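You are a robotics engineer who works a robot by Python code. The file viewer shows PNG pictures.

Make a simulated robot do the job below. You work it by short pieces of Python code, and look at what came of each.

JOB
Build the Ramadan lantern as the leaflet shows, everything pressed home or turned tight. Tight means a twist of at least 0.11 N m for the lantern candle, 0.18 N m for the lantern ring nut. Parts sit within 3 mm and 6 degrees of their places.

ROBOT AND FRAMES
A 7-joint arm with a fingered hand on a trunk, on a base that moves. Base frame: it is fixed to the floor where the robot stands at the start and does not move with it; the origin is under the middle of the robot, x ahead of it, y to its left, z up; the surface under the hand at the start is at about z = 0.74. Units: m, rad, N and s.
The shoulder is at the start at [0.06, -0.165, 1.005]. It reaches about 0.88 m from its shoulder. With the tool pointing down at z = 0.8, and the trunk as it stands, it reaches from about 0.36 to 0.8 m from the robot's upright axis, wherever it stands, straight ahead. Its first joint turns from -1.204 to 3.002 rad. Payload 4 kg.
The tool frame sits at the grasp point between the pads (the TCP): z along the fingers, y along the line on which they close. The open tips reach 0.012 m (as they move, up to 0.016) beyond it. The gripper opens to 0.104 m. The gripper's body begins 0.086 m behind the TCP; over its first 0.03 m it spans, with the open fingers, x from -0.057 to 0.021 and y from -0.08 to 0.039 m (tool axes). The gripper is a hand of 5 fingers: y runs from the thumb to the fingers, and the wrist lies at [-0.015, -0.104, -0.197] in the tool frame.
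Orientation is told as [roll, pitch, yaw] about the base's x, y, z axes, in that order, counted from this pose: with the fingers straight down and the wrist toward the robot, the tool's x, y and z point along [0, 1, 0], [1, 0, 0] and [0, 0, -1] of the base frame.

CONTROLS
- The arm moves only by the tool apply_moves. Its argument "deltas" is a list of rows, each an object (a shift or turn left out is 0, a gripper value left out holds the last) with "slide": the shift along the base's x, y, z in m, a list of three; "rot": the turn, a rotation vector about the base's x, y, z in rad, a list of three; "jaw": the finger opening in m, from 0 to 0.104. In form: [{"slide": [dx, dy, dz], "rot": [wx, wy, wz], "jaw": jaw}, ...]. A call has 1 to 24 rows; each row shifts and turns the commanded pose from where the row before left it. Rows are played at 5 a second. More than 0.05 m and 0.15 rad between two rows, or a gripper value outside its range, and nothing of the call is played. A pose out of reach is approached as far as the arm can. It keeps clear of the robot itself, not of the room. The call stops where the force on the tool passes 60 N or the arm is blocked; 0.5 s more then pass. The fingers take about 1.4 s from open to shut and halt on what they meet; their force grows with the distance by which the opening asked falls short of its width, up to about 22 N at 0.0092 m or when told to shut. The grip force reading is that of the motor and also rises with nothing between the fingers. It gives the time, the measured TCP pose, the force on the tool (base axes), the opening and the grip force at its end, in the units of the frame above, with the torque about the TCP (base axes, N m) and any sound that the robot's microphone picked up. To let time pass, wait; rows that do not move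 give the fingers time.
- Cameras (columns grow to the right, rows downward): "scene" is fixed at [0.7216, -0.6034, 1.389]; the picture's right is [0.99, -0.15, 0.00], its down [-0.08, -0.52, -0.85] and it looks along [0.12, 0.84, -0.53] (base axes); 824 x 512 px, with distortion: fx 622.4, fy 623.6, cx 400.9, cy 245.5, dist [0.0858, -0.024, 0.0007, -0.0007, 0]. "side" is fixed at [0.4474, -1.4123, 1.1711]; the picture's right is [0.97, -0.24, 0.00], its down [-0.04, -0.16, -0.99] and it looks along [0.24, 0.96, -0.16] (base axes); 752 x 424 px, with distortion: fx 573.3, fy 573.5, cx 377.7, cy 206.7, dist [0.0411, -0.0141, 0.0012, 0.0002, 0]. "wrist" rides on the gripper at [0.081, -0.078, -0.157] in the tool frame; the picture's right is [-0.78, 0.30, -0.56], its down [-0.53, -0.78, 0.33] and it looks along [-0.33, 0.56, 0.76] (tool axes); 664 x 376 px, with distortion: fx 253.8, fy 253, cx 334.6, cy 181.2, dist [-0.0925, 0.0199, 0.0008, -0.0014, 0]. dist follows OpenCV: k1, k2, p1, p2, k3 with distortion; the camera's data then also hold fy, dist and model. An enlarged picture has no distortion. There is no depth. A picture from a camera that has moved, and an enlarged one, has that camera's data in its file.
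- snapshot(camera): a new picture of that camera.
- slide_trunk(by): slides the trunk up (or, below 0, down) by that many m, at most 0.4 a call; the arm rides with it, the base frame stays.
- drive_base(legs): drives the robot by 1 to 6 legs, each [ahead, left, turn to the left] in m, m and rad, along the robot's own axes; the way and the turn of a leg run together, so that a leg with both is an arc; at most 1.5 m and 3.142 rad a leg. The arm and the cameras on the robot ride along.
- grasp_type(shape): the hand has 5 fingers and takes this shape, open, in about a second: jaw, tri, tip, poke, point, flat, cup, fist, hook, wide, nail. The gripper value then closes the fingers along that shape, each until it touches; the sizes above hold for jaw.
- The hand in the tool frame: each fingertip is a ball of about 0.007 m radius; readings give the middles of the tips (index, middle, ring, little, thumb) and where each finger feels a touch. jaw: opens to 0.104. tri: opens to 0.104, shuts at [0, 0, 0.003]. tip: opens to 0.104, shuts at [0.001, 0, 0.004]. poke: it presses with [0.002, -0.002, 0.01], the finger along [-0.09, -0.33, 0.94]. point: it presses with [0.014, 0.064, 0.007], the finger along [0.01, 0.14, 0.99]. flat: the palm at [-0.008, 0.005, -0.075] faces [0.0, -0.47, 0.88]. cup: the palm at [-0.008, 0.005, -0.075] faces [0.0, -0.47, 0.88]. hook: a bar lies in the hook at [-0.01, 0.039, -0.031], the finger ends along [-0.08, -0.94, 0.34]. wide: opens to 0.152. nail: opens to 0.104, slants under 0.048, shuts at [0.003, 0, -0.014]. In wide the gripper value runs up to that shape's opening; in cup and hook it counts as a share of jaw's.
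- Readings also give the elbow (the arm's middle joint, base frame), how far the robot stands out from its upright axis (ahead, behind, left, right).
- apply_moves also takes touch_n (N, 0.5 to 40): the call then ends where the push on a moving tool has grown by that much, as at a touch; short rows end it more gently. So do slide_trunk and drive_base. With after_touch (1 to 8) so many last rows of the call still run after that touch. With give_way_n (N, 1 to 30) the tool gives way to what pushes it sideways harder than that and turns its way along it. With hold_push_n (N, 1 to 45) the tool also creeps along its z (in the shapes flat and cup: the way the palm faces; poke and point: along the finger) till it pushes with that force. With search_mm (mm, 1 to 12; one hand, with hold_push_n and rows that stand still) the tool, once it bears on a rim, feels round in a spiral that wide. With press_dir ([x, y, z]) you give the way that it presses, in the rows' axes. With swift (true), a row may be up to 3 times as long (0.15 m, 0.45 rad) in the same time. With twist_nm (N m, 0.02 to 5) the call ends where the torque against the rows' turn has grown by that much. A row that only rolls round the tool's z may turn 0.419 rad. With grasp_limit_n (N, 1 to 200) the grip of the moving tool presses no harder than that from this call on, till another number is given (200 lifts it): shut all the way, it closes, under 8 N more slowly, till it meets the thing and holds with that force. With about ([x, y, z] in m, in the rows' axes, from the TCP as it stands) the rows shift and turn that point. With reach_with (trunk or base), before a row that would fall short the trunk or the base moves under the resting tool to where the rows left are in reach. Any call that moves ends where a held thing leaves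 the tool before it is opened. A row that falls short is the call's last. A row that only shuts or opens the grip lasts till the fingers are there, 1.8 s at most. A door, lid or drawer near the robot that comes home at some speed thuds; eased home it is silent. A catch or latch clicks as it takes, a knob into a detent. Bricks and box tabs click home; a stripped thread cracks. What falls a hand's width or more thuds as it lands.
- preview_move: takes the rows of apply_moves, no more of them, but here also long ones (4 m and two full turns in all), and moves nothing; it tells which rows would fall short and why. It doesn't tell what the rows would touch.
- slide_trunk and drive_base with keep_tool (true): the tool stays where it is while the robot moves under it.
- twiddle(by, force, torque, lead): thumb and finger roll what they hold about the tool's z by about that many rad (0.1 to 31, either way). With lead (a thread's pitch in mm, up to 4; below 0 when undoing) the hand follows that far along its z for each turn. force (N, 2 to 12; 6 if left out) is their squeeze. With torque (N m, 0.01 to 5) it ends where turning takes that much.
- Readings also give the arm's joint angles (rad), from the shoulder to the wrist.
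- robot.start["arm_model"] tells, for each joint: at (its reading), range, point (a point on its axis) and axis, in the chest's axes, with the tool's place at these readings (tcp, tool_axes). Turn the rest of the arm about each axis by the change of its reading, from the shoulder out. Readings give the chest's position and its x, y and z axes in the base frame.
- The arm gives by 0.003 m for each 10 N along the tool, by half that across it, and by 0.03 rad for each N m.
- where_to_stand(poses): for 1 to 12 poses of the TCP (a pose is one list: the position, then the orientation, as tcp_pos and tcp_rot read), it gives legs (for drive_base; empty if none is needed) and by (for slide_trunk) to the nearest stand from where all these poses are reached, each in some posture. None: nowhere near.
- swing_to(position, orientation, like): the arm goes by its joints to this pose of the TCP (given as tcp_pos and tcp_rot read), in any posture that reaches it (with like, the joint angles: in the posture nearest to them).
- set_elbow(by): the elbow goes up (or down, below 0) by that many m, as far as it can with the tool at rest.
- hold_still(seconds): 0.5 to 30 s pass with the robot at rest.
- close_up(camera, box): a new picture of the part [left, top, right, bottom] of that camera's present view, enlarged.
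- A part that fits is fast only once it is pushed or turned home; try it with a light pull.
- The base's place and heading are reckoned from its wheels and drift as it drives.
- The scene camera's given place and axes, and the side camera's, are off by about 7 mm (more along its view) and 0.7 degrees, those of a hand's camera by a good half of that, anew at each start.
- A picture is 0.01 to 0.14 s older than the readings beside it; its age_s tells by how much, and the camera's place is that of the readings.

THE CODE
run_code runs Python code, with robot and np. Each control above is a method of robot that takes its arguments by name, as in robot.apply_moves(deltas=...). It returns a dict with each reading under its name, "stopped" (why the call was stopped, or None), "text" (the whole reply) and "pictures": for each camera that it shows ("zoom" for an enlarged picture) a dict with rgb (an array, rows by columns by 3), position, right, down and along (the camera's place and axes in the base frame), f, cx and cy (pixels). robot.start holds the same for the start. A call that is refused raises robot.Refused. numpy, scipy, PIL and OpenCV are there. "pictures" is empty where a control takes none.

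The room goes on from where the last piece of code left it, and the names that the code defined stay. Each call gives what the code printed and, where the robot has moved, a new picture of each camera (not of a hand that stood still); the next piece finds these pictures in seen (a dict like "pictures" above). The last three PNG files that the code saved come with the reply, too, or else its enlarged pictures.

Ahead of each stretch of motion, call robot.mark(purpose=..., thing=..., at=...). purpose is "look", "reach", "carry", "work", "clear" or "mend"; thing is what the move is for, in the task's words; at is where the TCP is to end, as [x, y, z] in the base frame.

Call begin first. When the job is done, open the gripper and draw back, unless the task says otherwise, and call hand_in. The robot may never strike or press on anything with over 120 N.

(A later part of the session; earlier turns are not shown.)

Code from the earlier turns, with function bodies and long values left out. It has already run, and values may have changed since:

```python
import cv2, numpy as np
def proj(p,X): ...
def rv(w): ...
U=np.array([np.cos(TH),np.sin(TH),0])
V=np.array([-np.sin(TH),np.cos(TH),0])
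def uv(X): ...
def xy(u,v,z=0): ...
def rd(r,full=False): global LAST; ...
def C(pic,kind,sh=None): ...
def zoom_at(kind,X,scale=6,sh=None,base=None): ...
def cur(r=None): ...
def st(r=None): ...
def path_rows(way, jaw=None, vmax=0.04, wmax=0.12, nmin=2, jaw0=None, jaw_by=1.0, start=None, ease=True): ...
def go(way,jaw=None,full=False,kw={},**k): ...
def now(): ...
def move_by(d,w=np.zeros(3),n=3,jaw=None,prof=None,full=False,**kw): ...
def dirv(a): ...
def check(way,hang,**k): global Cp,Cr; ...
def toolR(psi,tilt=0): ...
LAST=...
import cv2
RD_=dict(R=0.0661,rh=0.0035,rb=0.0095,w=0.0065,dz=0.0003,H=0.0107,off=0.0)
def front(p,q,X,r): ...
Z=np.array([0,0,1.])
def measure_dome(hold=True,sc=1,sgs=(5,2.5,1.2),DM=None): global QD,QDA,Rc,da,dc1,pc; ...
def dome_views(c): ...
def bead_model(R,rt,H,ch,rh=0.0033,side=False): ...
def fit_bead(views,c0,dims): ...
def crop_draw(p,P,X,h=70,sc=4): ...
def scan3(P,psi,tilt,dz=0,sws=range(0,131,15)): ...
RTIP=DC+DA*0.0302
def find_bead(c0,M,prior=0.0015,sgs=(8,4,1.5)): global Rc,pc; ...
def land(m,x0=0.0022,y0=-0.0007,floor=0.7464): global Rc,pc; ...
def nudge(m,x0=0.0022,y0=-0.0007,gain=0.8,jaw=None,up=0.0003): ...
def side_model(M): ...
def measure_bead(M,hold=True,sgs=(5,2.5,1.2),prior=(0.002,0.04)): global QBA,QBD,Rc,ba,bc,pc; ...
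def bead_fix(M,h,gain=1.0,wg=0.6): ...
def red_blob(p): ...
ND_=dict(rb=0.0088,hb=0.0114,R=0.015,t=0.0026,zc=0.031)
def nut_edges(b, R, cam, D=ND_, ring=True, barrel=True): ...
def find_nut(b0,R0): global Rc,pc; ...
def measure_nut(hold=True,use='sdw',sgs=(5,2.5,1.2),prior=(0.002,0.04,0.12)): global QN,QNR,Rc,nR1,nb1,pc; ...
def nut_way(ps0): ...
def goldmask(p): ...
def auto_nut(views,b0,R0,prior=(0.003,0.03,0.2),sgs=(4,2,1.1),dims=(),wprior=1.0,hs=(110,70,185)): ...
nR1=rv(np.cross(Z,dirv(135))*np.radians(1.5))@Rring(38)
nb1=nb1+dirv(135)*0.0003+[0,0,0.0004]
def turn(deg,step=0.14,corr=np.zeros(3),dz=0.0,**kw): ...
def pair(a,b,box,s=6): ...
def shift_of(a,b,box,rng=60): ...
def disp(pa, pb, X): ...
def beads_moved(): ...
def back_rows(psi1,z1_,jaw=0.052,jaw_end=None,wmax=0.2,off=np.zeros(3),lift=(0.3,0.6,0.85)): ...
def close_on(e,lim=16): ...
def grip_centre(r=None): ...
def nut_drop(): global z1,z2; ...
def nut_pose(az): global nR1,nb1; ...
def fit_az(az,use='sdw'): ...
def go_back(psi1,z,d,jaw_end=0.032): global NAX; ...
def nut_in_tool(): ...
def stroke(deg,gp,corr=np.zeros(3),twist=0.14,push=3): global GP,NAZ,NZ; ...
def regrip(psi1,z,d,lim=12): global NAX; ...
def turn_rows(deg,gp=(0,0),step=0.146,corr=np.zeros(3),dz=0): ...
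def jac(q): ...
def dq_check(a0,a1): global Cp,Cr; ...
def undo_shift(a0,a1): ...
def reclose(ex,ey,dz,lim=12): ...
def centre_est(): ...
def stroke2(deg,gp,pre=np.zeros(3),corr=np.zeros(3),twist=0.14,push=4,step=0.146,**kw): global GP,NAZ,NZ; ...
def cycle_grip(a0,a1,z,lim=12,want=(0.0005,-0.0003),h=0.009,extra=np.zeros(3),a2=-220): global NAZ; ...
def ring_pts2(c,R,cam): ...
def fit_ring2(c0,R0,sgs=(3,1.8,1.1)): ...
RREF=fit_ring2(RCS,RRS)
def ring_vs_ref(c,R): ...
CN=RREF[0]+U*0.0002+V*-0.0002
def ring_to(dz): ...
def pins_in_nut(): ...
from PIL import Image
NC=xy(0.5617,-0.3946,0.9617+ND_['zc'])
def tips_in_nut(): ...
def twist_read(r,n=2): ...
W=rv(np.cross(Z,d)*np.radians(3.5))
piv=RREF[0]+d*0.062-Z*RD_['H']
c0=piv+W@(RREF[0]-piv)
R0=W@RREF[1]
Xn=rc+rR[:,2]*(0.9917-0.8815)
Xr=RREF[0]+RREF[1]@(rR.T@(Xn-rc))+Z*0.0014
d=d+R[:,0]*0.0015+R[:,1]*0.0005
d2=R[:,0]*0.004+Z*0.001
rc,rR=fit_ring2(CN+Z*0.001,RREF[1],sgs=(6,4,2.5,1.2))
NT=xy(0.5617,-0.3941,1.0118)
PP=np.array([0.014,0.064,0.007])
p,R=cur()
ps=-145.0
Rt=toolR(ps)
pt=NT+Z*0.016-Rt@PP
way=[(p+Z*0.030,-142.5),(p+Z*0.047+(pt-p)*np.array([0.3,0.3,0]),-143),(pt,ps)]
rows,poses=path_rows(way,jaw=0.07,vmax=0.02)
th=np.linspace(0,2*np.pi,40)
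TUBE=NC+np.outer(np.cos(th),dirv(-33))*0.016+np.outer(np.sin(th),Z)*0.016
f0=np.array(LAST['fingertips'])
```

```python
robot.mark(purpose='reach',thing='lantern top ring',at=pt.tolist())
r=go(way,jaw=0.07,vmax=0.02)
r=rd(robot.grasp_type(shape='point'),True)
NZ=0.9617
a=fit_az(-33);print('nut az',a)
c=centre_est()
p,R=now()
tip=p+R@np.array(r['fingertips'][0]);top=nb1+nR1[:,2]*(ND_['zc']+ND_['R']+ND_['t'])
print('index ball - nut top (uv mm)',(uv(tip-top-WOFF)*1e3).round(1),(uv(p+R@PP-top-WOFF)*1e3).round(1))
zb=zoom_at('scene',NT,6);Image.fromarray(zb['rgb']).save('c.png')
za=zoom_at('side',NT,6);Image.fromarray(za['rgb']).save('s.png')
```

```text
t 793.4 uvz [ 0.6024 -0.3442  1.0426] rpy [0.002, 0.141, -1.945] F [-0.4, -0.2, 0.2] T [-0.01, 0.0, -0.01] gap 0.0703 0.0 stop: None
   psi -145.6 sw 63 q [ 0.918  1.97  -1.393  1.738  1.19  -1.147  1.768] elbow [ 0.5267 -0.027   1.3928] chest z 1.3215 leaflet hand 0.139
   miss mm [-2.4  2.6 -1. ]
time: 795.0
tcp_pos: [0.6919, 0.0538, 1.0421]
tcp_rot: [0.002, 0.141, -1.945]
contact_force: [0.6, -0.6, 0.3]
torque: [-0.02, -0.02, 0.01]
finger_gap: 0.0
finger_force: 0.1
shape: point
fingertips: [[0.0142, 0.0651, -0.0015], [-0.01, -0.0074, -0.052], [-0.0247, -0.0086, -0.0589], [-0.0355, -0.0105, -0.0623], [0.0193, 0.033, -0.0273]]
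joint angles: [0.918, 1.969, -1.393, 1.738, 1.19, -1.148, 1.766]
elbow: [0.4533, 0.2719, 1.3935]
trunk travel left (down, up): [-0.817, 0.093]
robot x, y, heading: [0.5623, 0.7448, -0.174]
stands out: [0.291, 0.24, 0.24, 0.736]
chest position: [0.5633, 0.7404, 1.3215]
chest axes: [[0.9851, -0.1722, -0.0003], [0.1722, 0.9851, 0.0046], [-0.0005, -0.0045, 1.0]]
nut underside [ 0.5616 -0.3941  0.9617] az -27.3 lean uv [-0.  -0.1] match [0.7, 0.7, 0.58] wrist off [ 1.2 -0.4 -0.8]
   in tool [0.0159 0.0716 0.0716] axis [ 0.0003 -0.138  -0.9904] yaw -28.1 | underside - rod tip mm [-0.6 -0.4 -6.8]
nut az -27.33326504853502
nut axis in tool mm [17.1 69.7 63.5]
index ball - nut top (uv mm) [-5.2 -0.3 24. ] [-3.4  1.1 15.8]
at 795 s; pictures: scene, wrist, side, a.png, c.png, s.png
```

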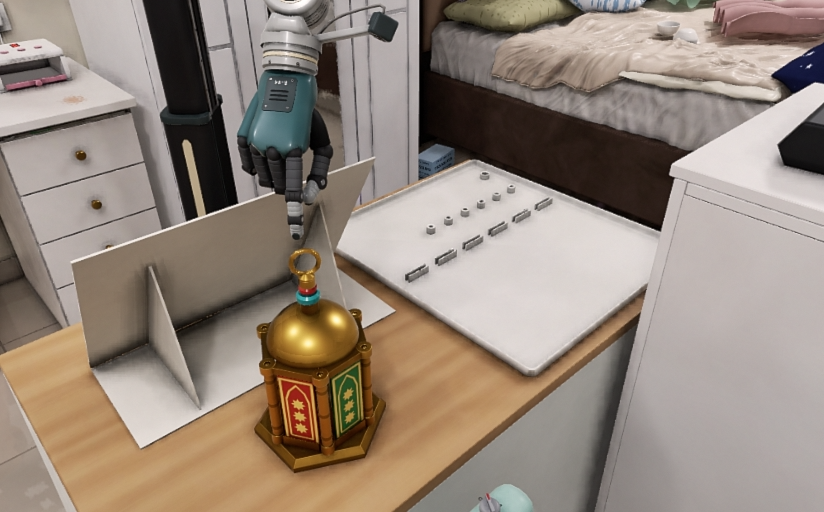

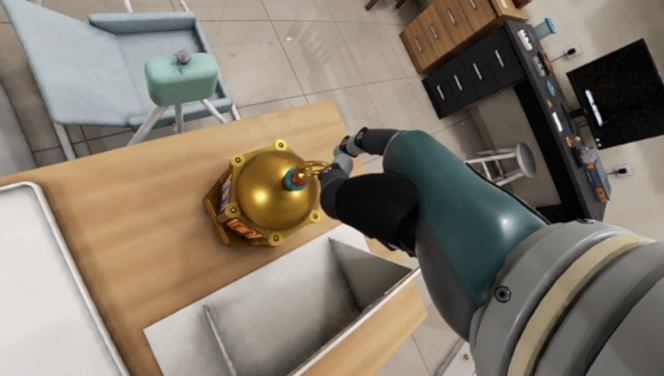

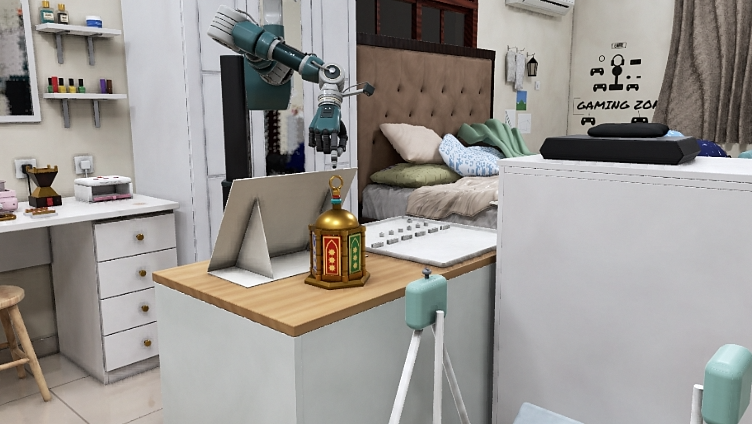

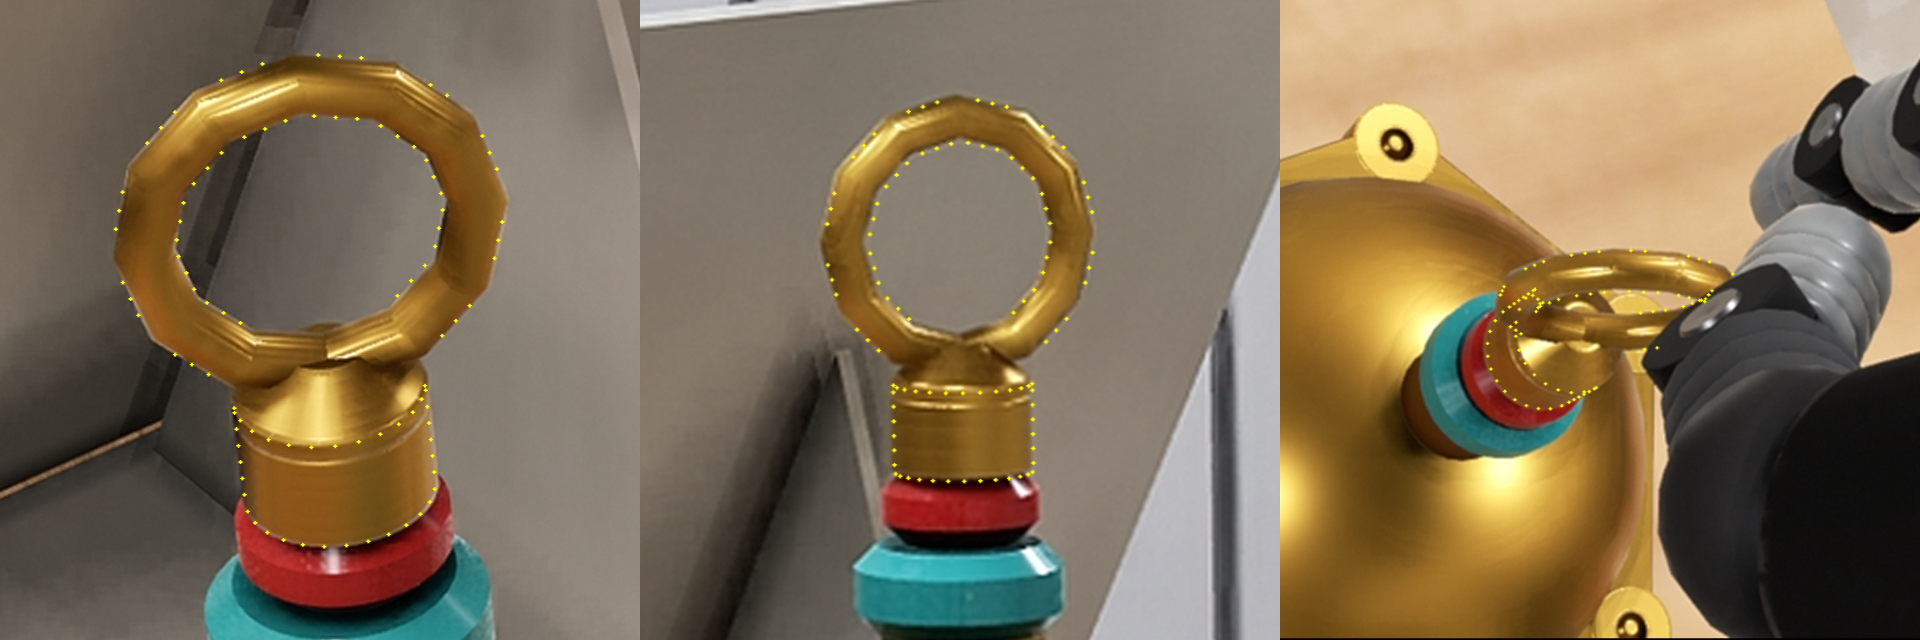

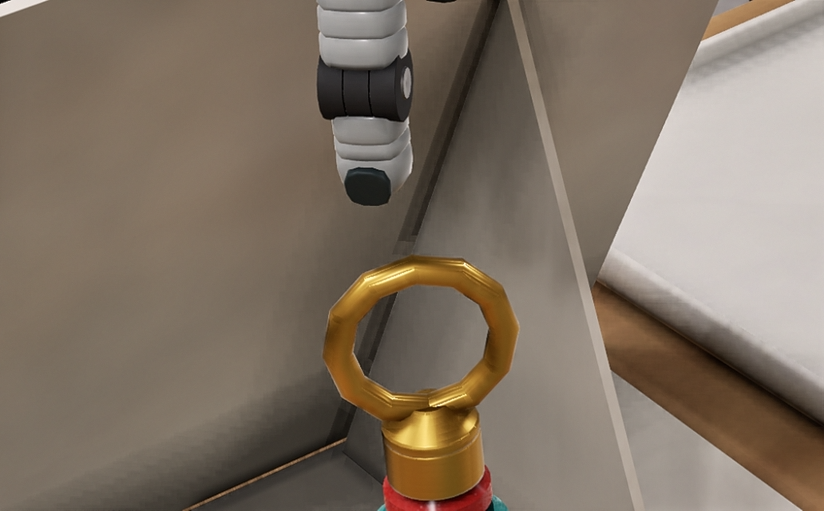

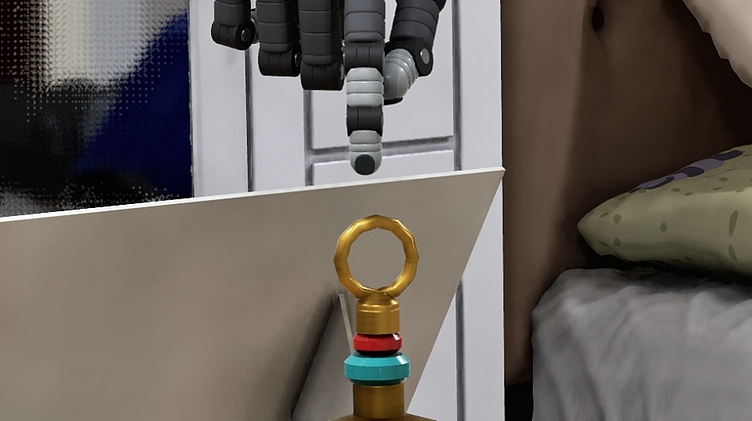

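```python
from scipy.optimize import least_squares
cs,cd=C(zb,'scene'),C(za,'side')
print(proj(cs,tip),proj(cd,tip),proj(cs,top),proj(cd,top))
f=lambda X:np.r_[np.array(proj(cs,X))[:2]-[374,168],(np.array(proj(cd,X))[:2]-[365.5,158])]
s=least_squares(f,tip);print(uv(s.x-top)*1e3,s.fun)
```

```text
[383.4967 159.2536] [369.8644 160.1904] [410.9797 256.3218] [376.2905 214.2908]
[-8.0473 -3.305  24.2627] [-0.8361 -0.3379  1.9118  0.8266]
at 795 s; pictures: none, as the robot has not moved
```

```python
p,R=cur();d=U*0.0052+V*0.0003-Z*0.012
robot.mark(purpose='reach',thing='lantern top ring',at=(p+d).tolist())
r=move_by(d,n=3)
a=fit_az(a);p,R=now()
tip=p+R@np.array(r['fingertips'][0]);top=nb1+nR1[:,2]*(ND_['zc']+ND_['R']+ND_['t'])
print(r['fingertips'][0],'index ball - nut top (uv mm)',(uv(tip-top-WOFF)*1e3).round(1),'across',((tip-top-WOFF)@dirv(a+90)*1e3).round(1))
zb=zoom_at('scene',NT,6);za=zoom_at('side',NT,6);zw=zoom_at('wrist',NT,5)
def circ(z,kind,X,rr,name,k=2):
    c=C(z,kind);im=np.array(Image.fromarray(z['rgb']).resize((z['rgb'].shape[1]*k,z['rgb'].shape[0]*k),Image.LANCZOS))
    q=np.array(proj(c,X))[:2];q2=np.array(proj(c,X+np.array(c['right'])*rr))[:2]
    cv2.circle(im,tuple(np.round((q+0.5)*k).astype(int)),int(np.linalg.norm(q2-q)*k),(255,255,0),1,cv2.LINE_AA);Image.fromarray(im).save(name)
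circ(zb,'scene',tip-WOFF,0.007,'c.png');circ(za,'side',tip-WOFF,0.007,'s.png');circ(zw,'wrist',tip,0.007,'w.png')
```

```text
t 795.9 uvz [ 0.6084 -0.3454  1.0315] rpy [0.0, 0.141, -1.946] F [-0.1, -0.5, -0.2] T [0.02, -0.02, 0.01] gap 0.0962 0.2 stop: None
nut underside [ 0.5617 -0.394   0.9618] az -27.8 lean uv [-0.  -0.2] match [0.7, 0.71, 0.59] wrist off [ 0.6  0.5 -0.5]
   in tool [0.0134 0.0739 0.0588] axis [ 0.0005 -0.1375 -0.9905] yaw -27.6 | underside - rod tip mm [-0.6 -0.2 -6.7]
[0.0137, 0.0626, -0.0011] index ball - nut top (uv mm) [ 2.   1.  11.4] across 1.8
at 796 s; pictures: scene, wrist, side, c.png, s.png, w.png
```

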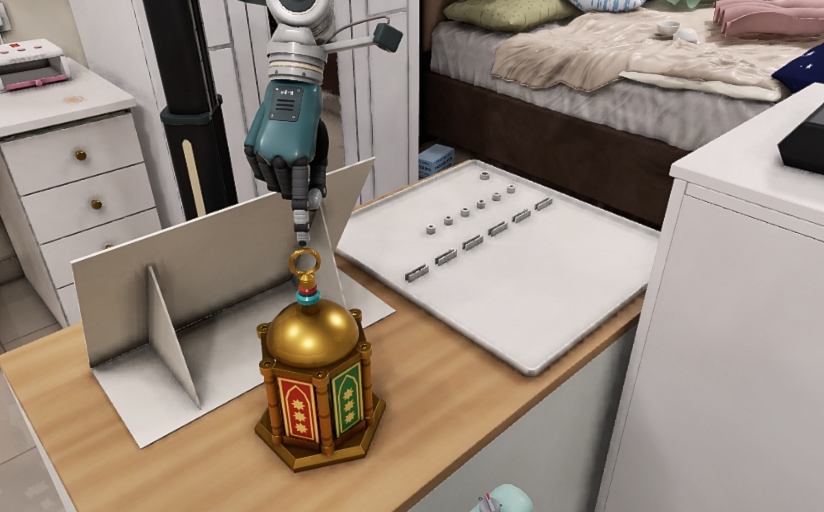

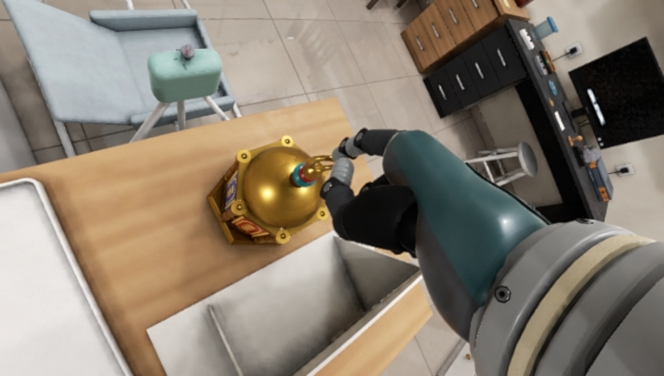

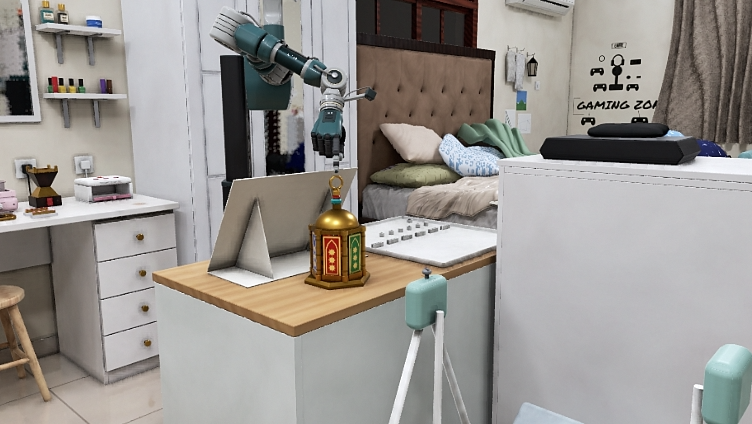

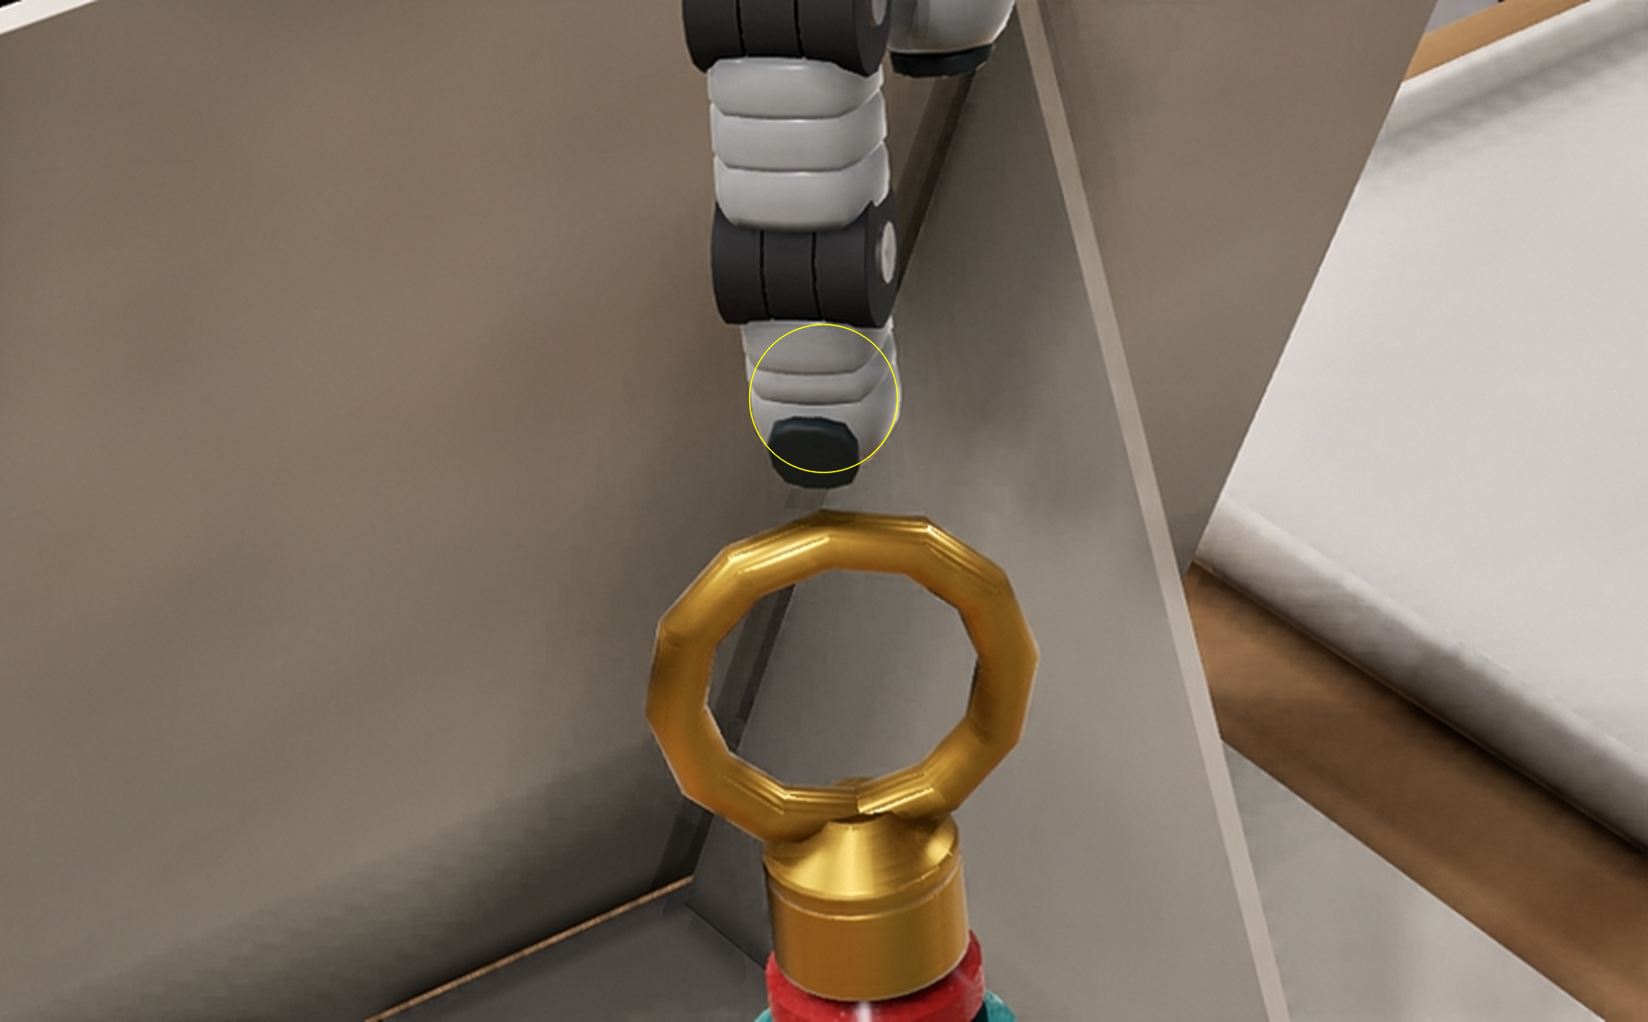

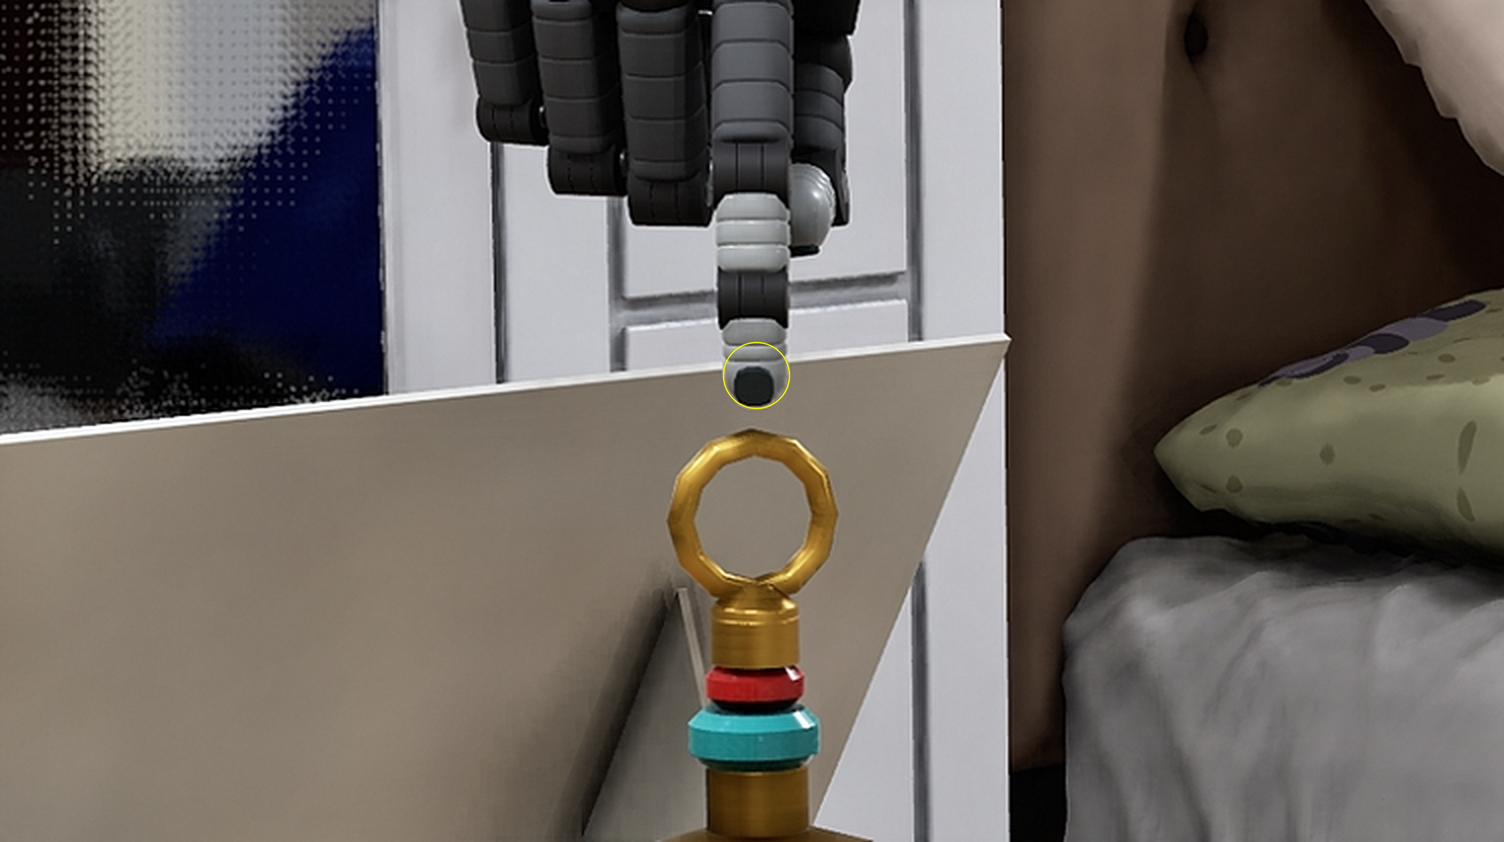

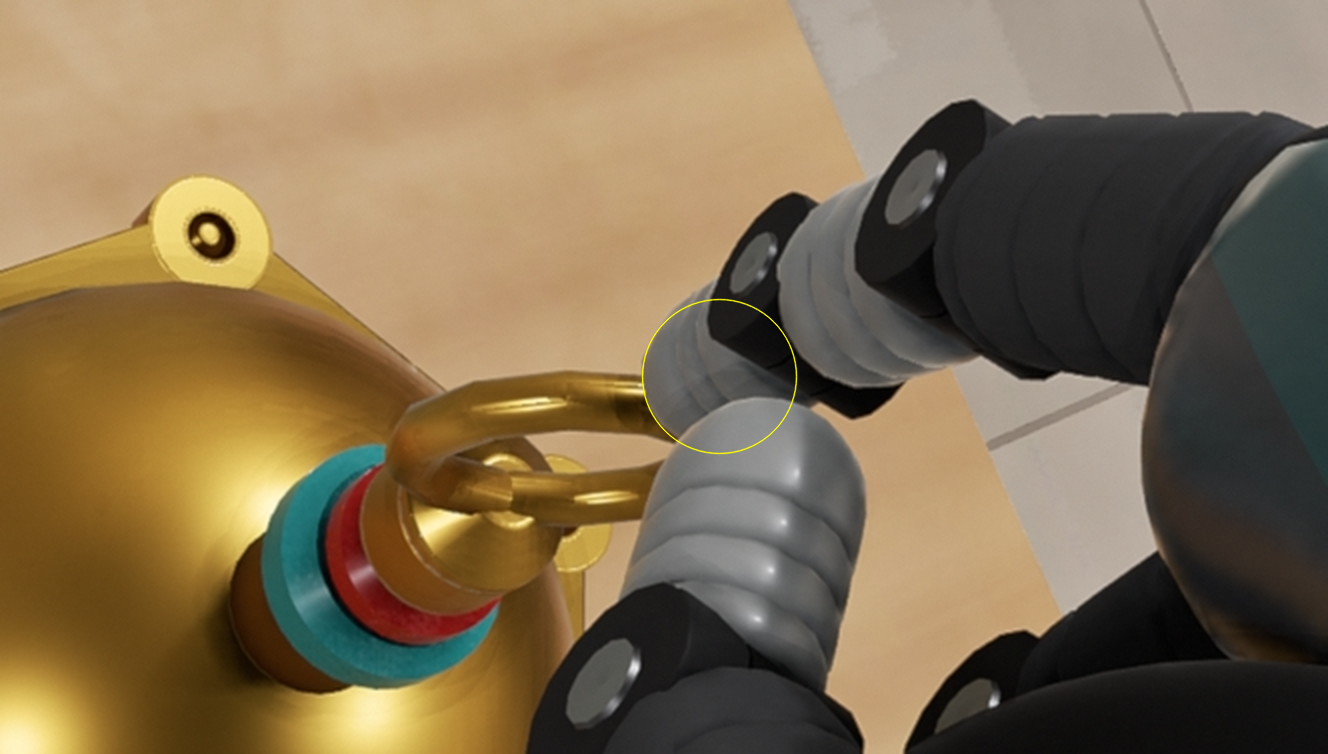

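```python
p,R=cur();lat=-dirv(a+90)*0.0010-dirv(a)*0.0008
robot.mark(purpose='work',thing='lantern top ring',at=(p+lat-Z*0.009).tolist())
rows=[{'slide':(lat*0.6-Z*0.0015).tolist()},{'slide':(lat*0.4-Z*0.0015).tolist()}]+[{'slide':(-Z*0.0013).tolist()} for i in range(9)]
r=rd(robot.apply_moves(deltas=rows,touch_n=10),True);st()
rc,rR=fit_ring2(CN,RREF[1],sgs=(6,4,2.5,1.2));ring_vs_ref(rc,rR)
z1=zoom_at('side',RTIP+Z*0.005,6);z2=zoom_at('scene',RTIP+Z*0.005,6);beads_moved()
```

```text
time: 799.0
tcp_pos: [0.6984, 0.0553, 1.0223]
tcp_rot: [0.007, 0.118, -1.944]
contact_force: [0.2, 1.1, 4.0]
torque: [-0.28, 0.04, 0.0]
finger_gap: 0.0
finger_force: 0.1
shape: point
fingertips: [[0.0144, 0.0619, -0.0003], [-0.0092, -0.0081, -0.0563], [-0.0247, -0.0098, -0.0632], [-0.0377, -0.009, -0.0657], [0.0181, 0.031, -0.0264]]
touch: [[0.0131, 0.063, 0.0052], -, -, -, -]
joint angles: [0.897, 1.932, -1.428, 1.735, 1.134, -1.112, 1.84]
elbow: [0.465, 0.2666, 1.3894]
joints allow a turn about the tool's z of: [2.094, -0.873]
trunk travel left (down, up): [-0.817, 0.093]
robot x, y, heading: [0.5623, 0.7448, -0.174]
stands out: [0.295, 0.24, 0.24, 0.73]
chest position: [0.5639, 0.7415, 1.3227]
chest axes: [[0.9851, -0.1722, 0.0], [0.1722, 0.9851, 0.0036], [-0.0006, -0.0035, 1.0]]
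stopped in row 11: the force on the tool changed by as much as was asked; the commanded pose now lies on the row's line, as far along as the tool got
   psi -145.6 sw 60 q [ 0.897  1.932 -1.428  1.735  1.134 -1.112  1.84 ] elbow [ 0.5344 -0.0409  1.3894] chest z 1.3227 leaflet hand 0.12
ring [ 0.5615 -0.3936  0.8816] az -120.10 lean [0.14 0.37] match [0.73, 0.71, 0.66] wrist off [ 0.1 -0.7  0. ]
{0: [-0.3, -0.7, 0.1], 60: [0.2, -0.4, 0.1], 120: [0.2, 0.3, 0.2], 180: [-0.3, 0.6, 0.2], 240: [-0.9, 0.3, 0.1], 300: [-0.9, -0.4, 0.0]}
beads moved [-0.55  0.32 -0.3 ] [-0. -0.  0.  0.] 0.95 0.94
at 799 s; pictures: scene, wrist, side, a.png, b.png, c.png
```

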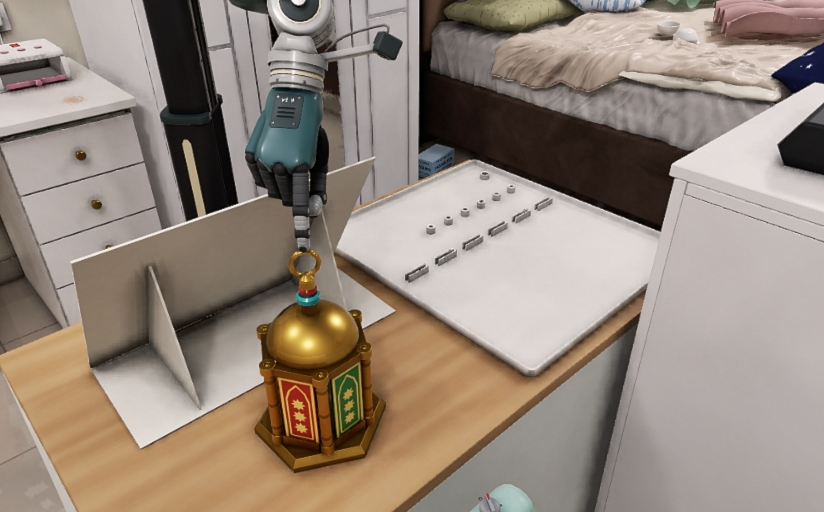

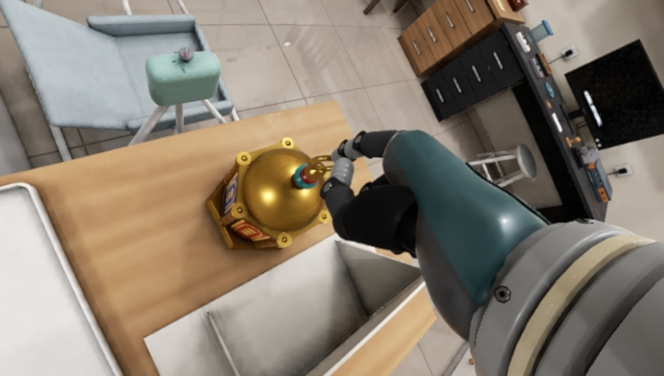

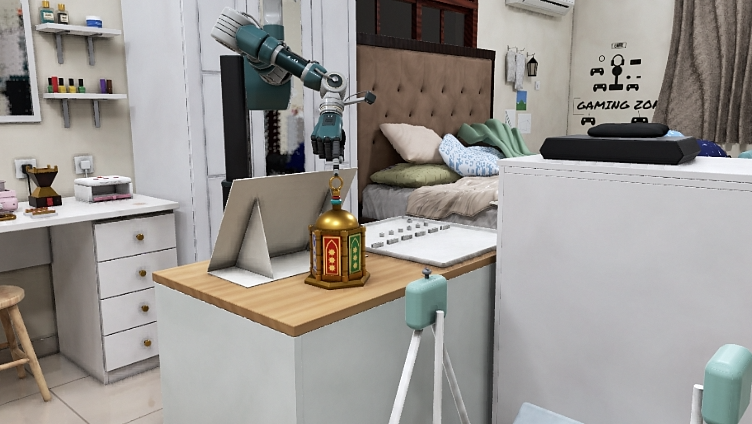

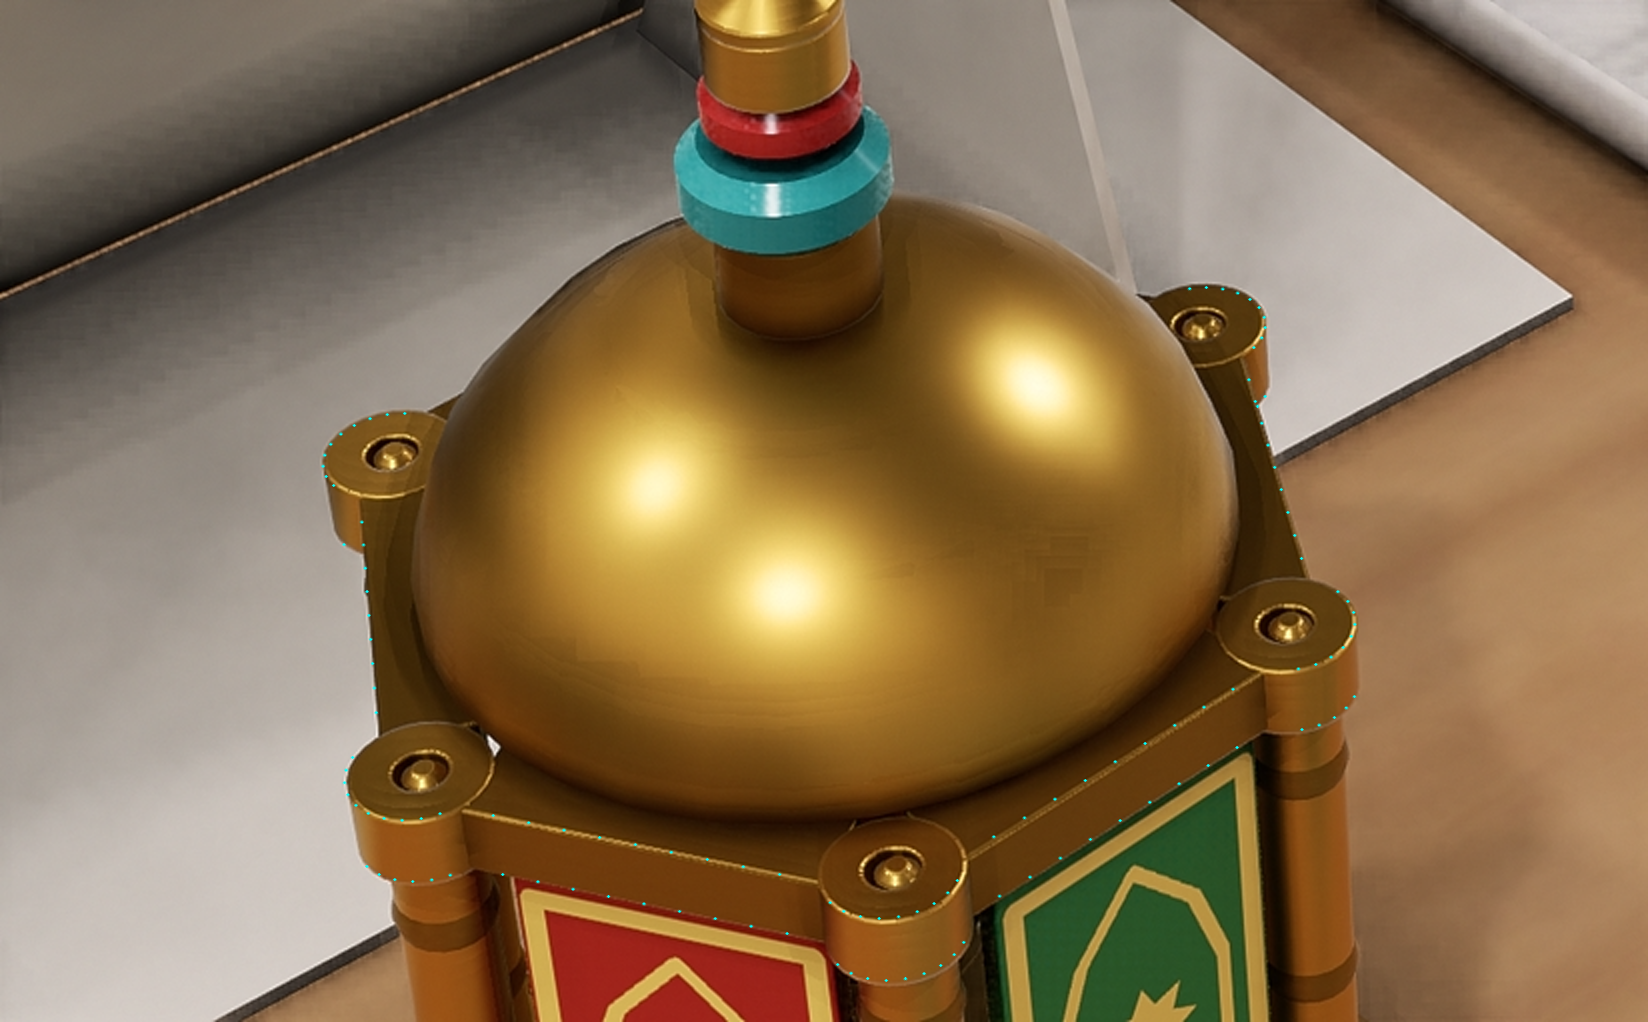

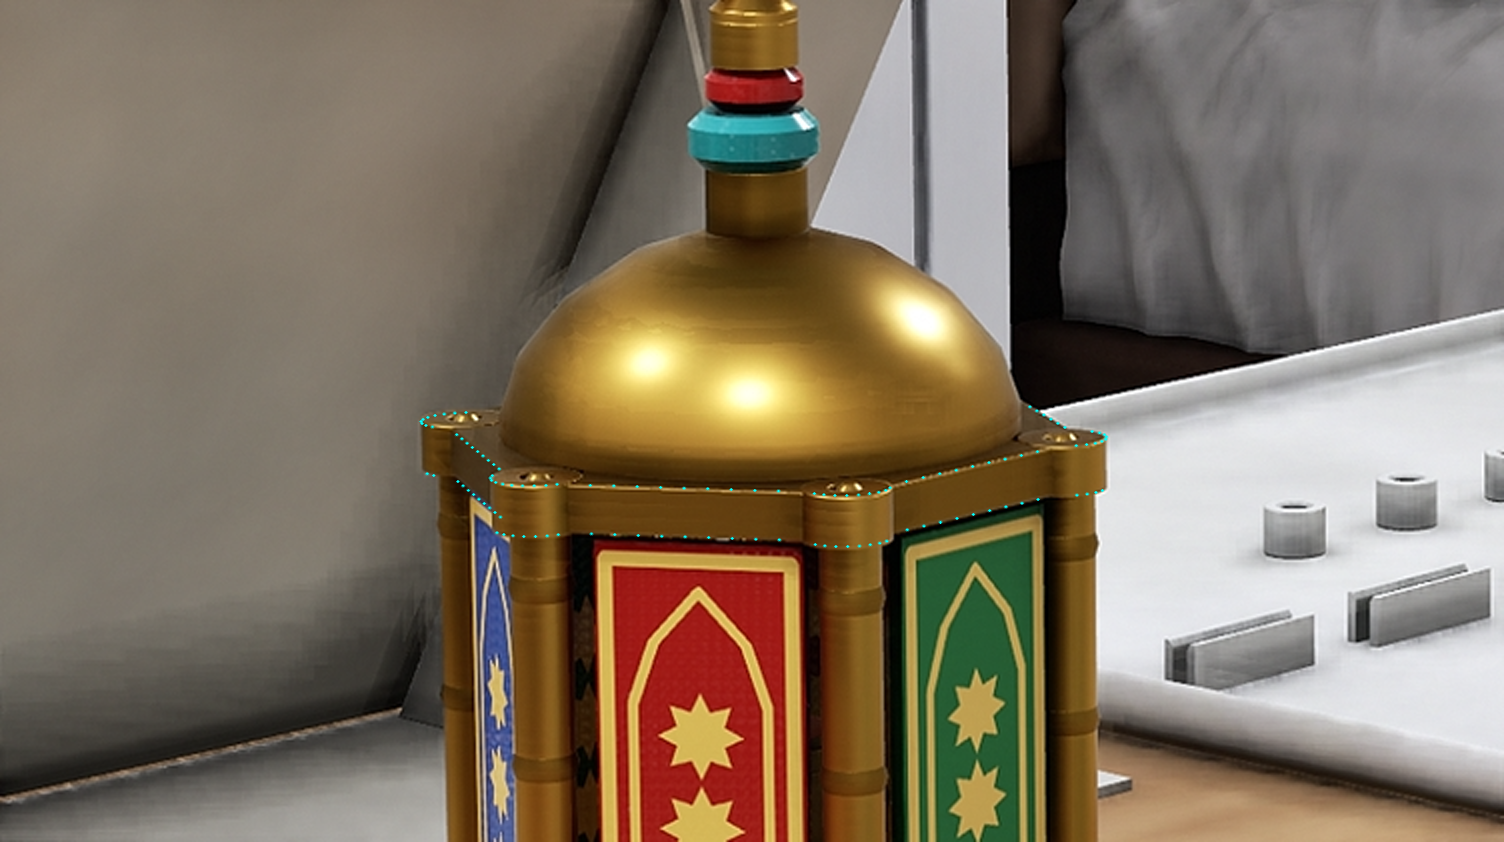

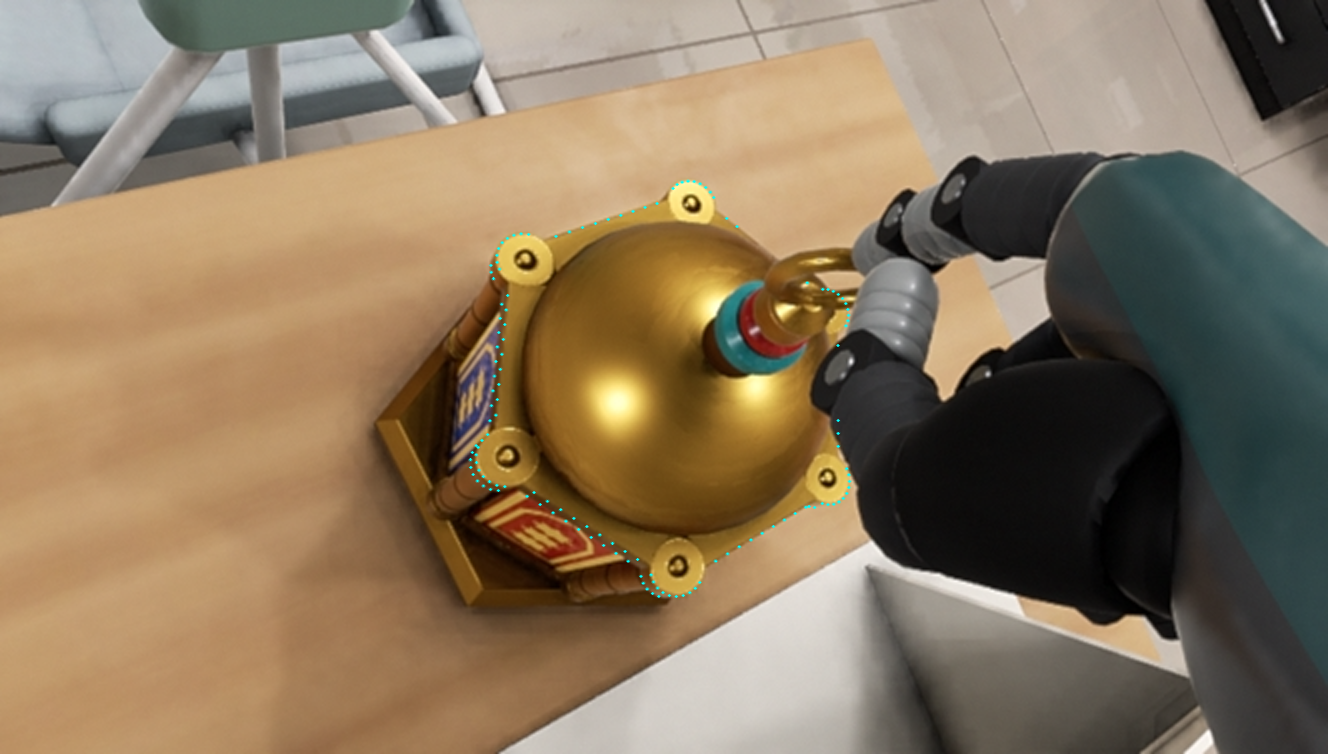

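```python
BP=xy(0.5618+0.0665,-0.3938-0.0060,0.8817)
p,R=cur();tip0=p+R@PP
def tp(X,ps): return (X-toolR(ps)@PP,ps)
way=[(p+Z*0.012,-145.6),tp(xy(0.592,-0.396,1.026),-156),tp(xy(0.630,-0.399,0.985),-172),tp(BP+U*0.004+Z*0.05,-180),tp(BP+Z*0.012,-180)]
cl,Q=check(way,0,vmax=0.025)
rows,poses=path_rows(way,vmax=0.025)
for (pp,RR) in poses:
    t=pp+RR@PP;print(uv(t).round(3),'r %.3f'%np.linalg.norm((t-NC)[:2]))
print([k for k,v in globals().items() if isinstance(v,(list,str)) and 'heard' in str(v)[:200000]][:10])
```

```text
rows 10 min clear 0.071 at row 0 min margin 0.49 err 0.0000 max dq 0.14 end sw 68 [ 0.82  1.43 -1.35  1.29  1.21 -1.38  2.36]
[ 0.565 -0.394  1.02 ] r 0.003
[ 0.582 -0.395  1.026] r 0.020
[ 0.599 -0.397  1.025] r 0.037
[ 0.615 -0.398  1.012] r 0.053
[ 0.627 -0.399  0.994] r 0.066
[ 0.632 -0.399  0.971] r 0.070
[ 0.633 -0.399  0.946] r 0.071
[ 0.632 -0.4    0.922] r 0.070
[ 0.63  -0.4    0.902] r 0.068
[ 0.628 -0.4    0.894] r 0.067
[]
at 799 s; pictures: none, as the robot has not moved
```

```python
robot.mark(purpose='reach',thing='lantern top ring',at=way[-1][0].tolist())
r=go(way,vmax=0.025,full=True)
rc,rR=fit_ring2(CN,RREF[1],sgs=(6,4,2.5,1.2));ring_vs_ref(rc,rR)
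z1=zoom_at('side',RTIP+Z*0.005,6);z2=zoom_at('scene',RTIP+Z*0.005,6);beads_moved()
p,R=now();tip=p+R@np.array(r['fingertips'][0]);print('ball - BP',(uv(tip-BP)*1e3).round(1),(uv(p+R@PP-BP)*1e3).round(1))
zb=zoom_at('scene',BP+Z*0.01,6);za=zoom_at('side',BP+Z*0.01,6);zw=zoom_at('wrist',BP+Z*0.01,5)
circ(zb,'scene',tip,0.007,'c.png');circ(za,'side',tip,0.007,'s.png');circ(zw,'wrist',tip,0.007,'w.png')
```

```text
time: 801.9
tcp_pos: [0.7882, 0.0675, 0.9093]
tcp_rot: [-0.004, 0.158, -2.542]
contact_force: [-0.1, -1.2, 1.1]
torque: [0.0, 0.0, -0.01]
finger_gap: 0.0
finger_force: 0.1
shape: point
fingertips: [[0.0143, 0.0634, -0.0008], [-0.0092, -0.0081, -0.0563], [-0.0247, -0.0098, -0.0632], [-0.0377, -0.009, -0.0657], [0.0181, 0.031, -0.0264]]
joint angles: [0.791, 1.449, -1.316, 1.316, 1.223, -1.368, 2.356]
elbow: [0.5823, 0.2376, 1.2822]
joints allow a turn about the tool's z of: [1.222, -3.316]
trunk travel left (down, up): [-0.817, 0.093]
robot x, y, heading: [0.5623, 0.7448, -0.174]
stands out: [0.428, 0.24, 0.24, 0.694]
chest position: [0.5646, 0.7381, 1.3223]
chest axes: [[0.9851, -0.1722, -0.0013], [0.1722, 0.985, 0.0046], [0.0005, -0.0047, 1.0]]
   psi -179.8 sw 68 q [ 0.791  1.449 -1.316  1.316  1.223 -1.368  2.356] elbow [ 0.6152 -0.1308  1.2822] chest z 1.3223 leaflet hand 0.088
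   miss mm [-0.9 -1.4 -0.2]
ring [ 0.5616 -0.3933  0.8815] az -119.82 lean [0.19 0.31] match [0.72, 0.71, 0.55] wrist off [-0.3  0.7 -0.1]
{0: [-0.2, -0.1, -0.1], 60: [0.1, 0.1, 0.1], 120: [0.1, 0.5, 0.2], 180: [-0.2, 0.6, 0.1], 240: [-0.5, 0.5, -0.0], 300: [-0.5, 0.1, -0.1]}
beads moved [-0.4   0.39 -0.31] [ 0.16  0.06 -0.07 -0.03] 0.94 0.93
ball - BP [-1.7 -0.3 19. ] [-1.1  0.  11.2]
at 802 s; pictures: scene, wrist, side, c.png, s.png, w.png
```

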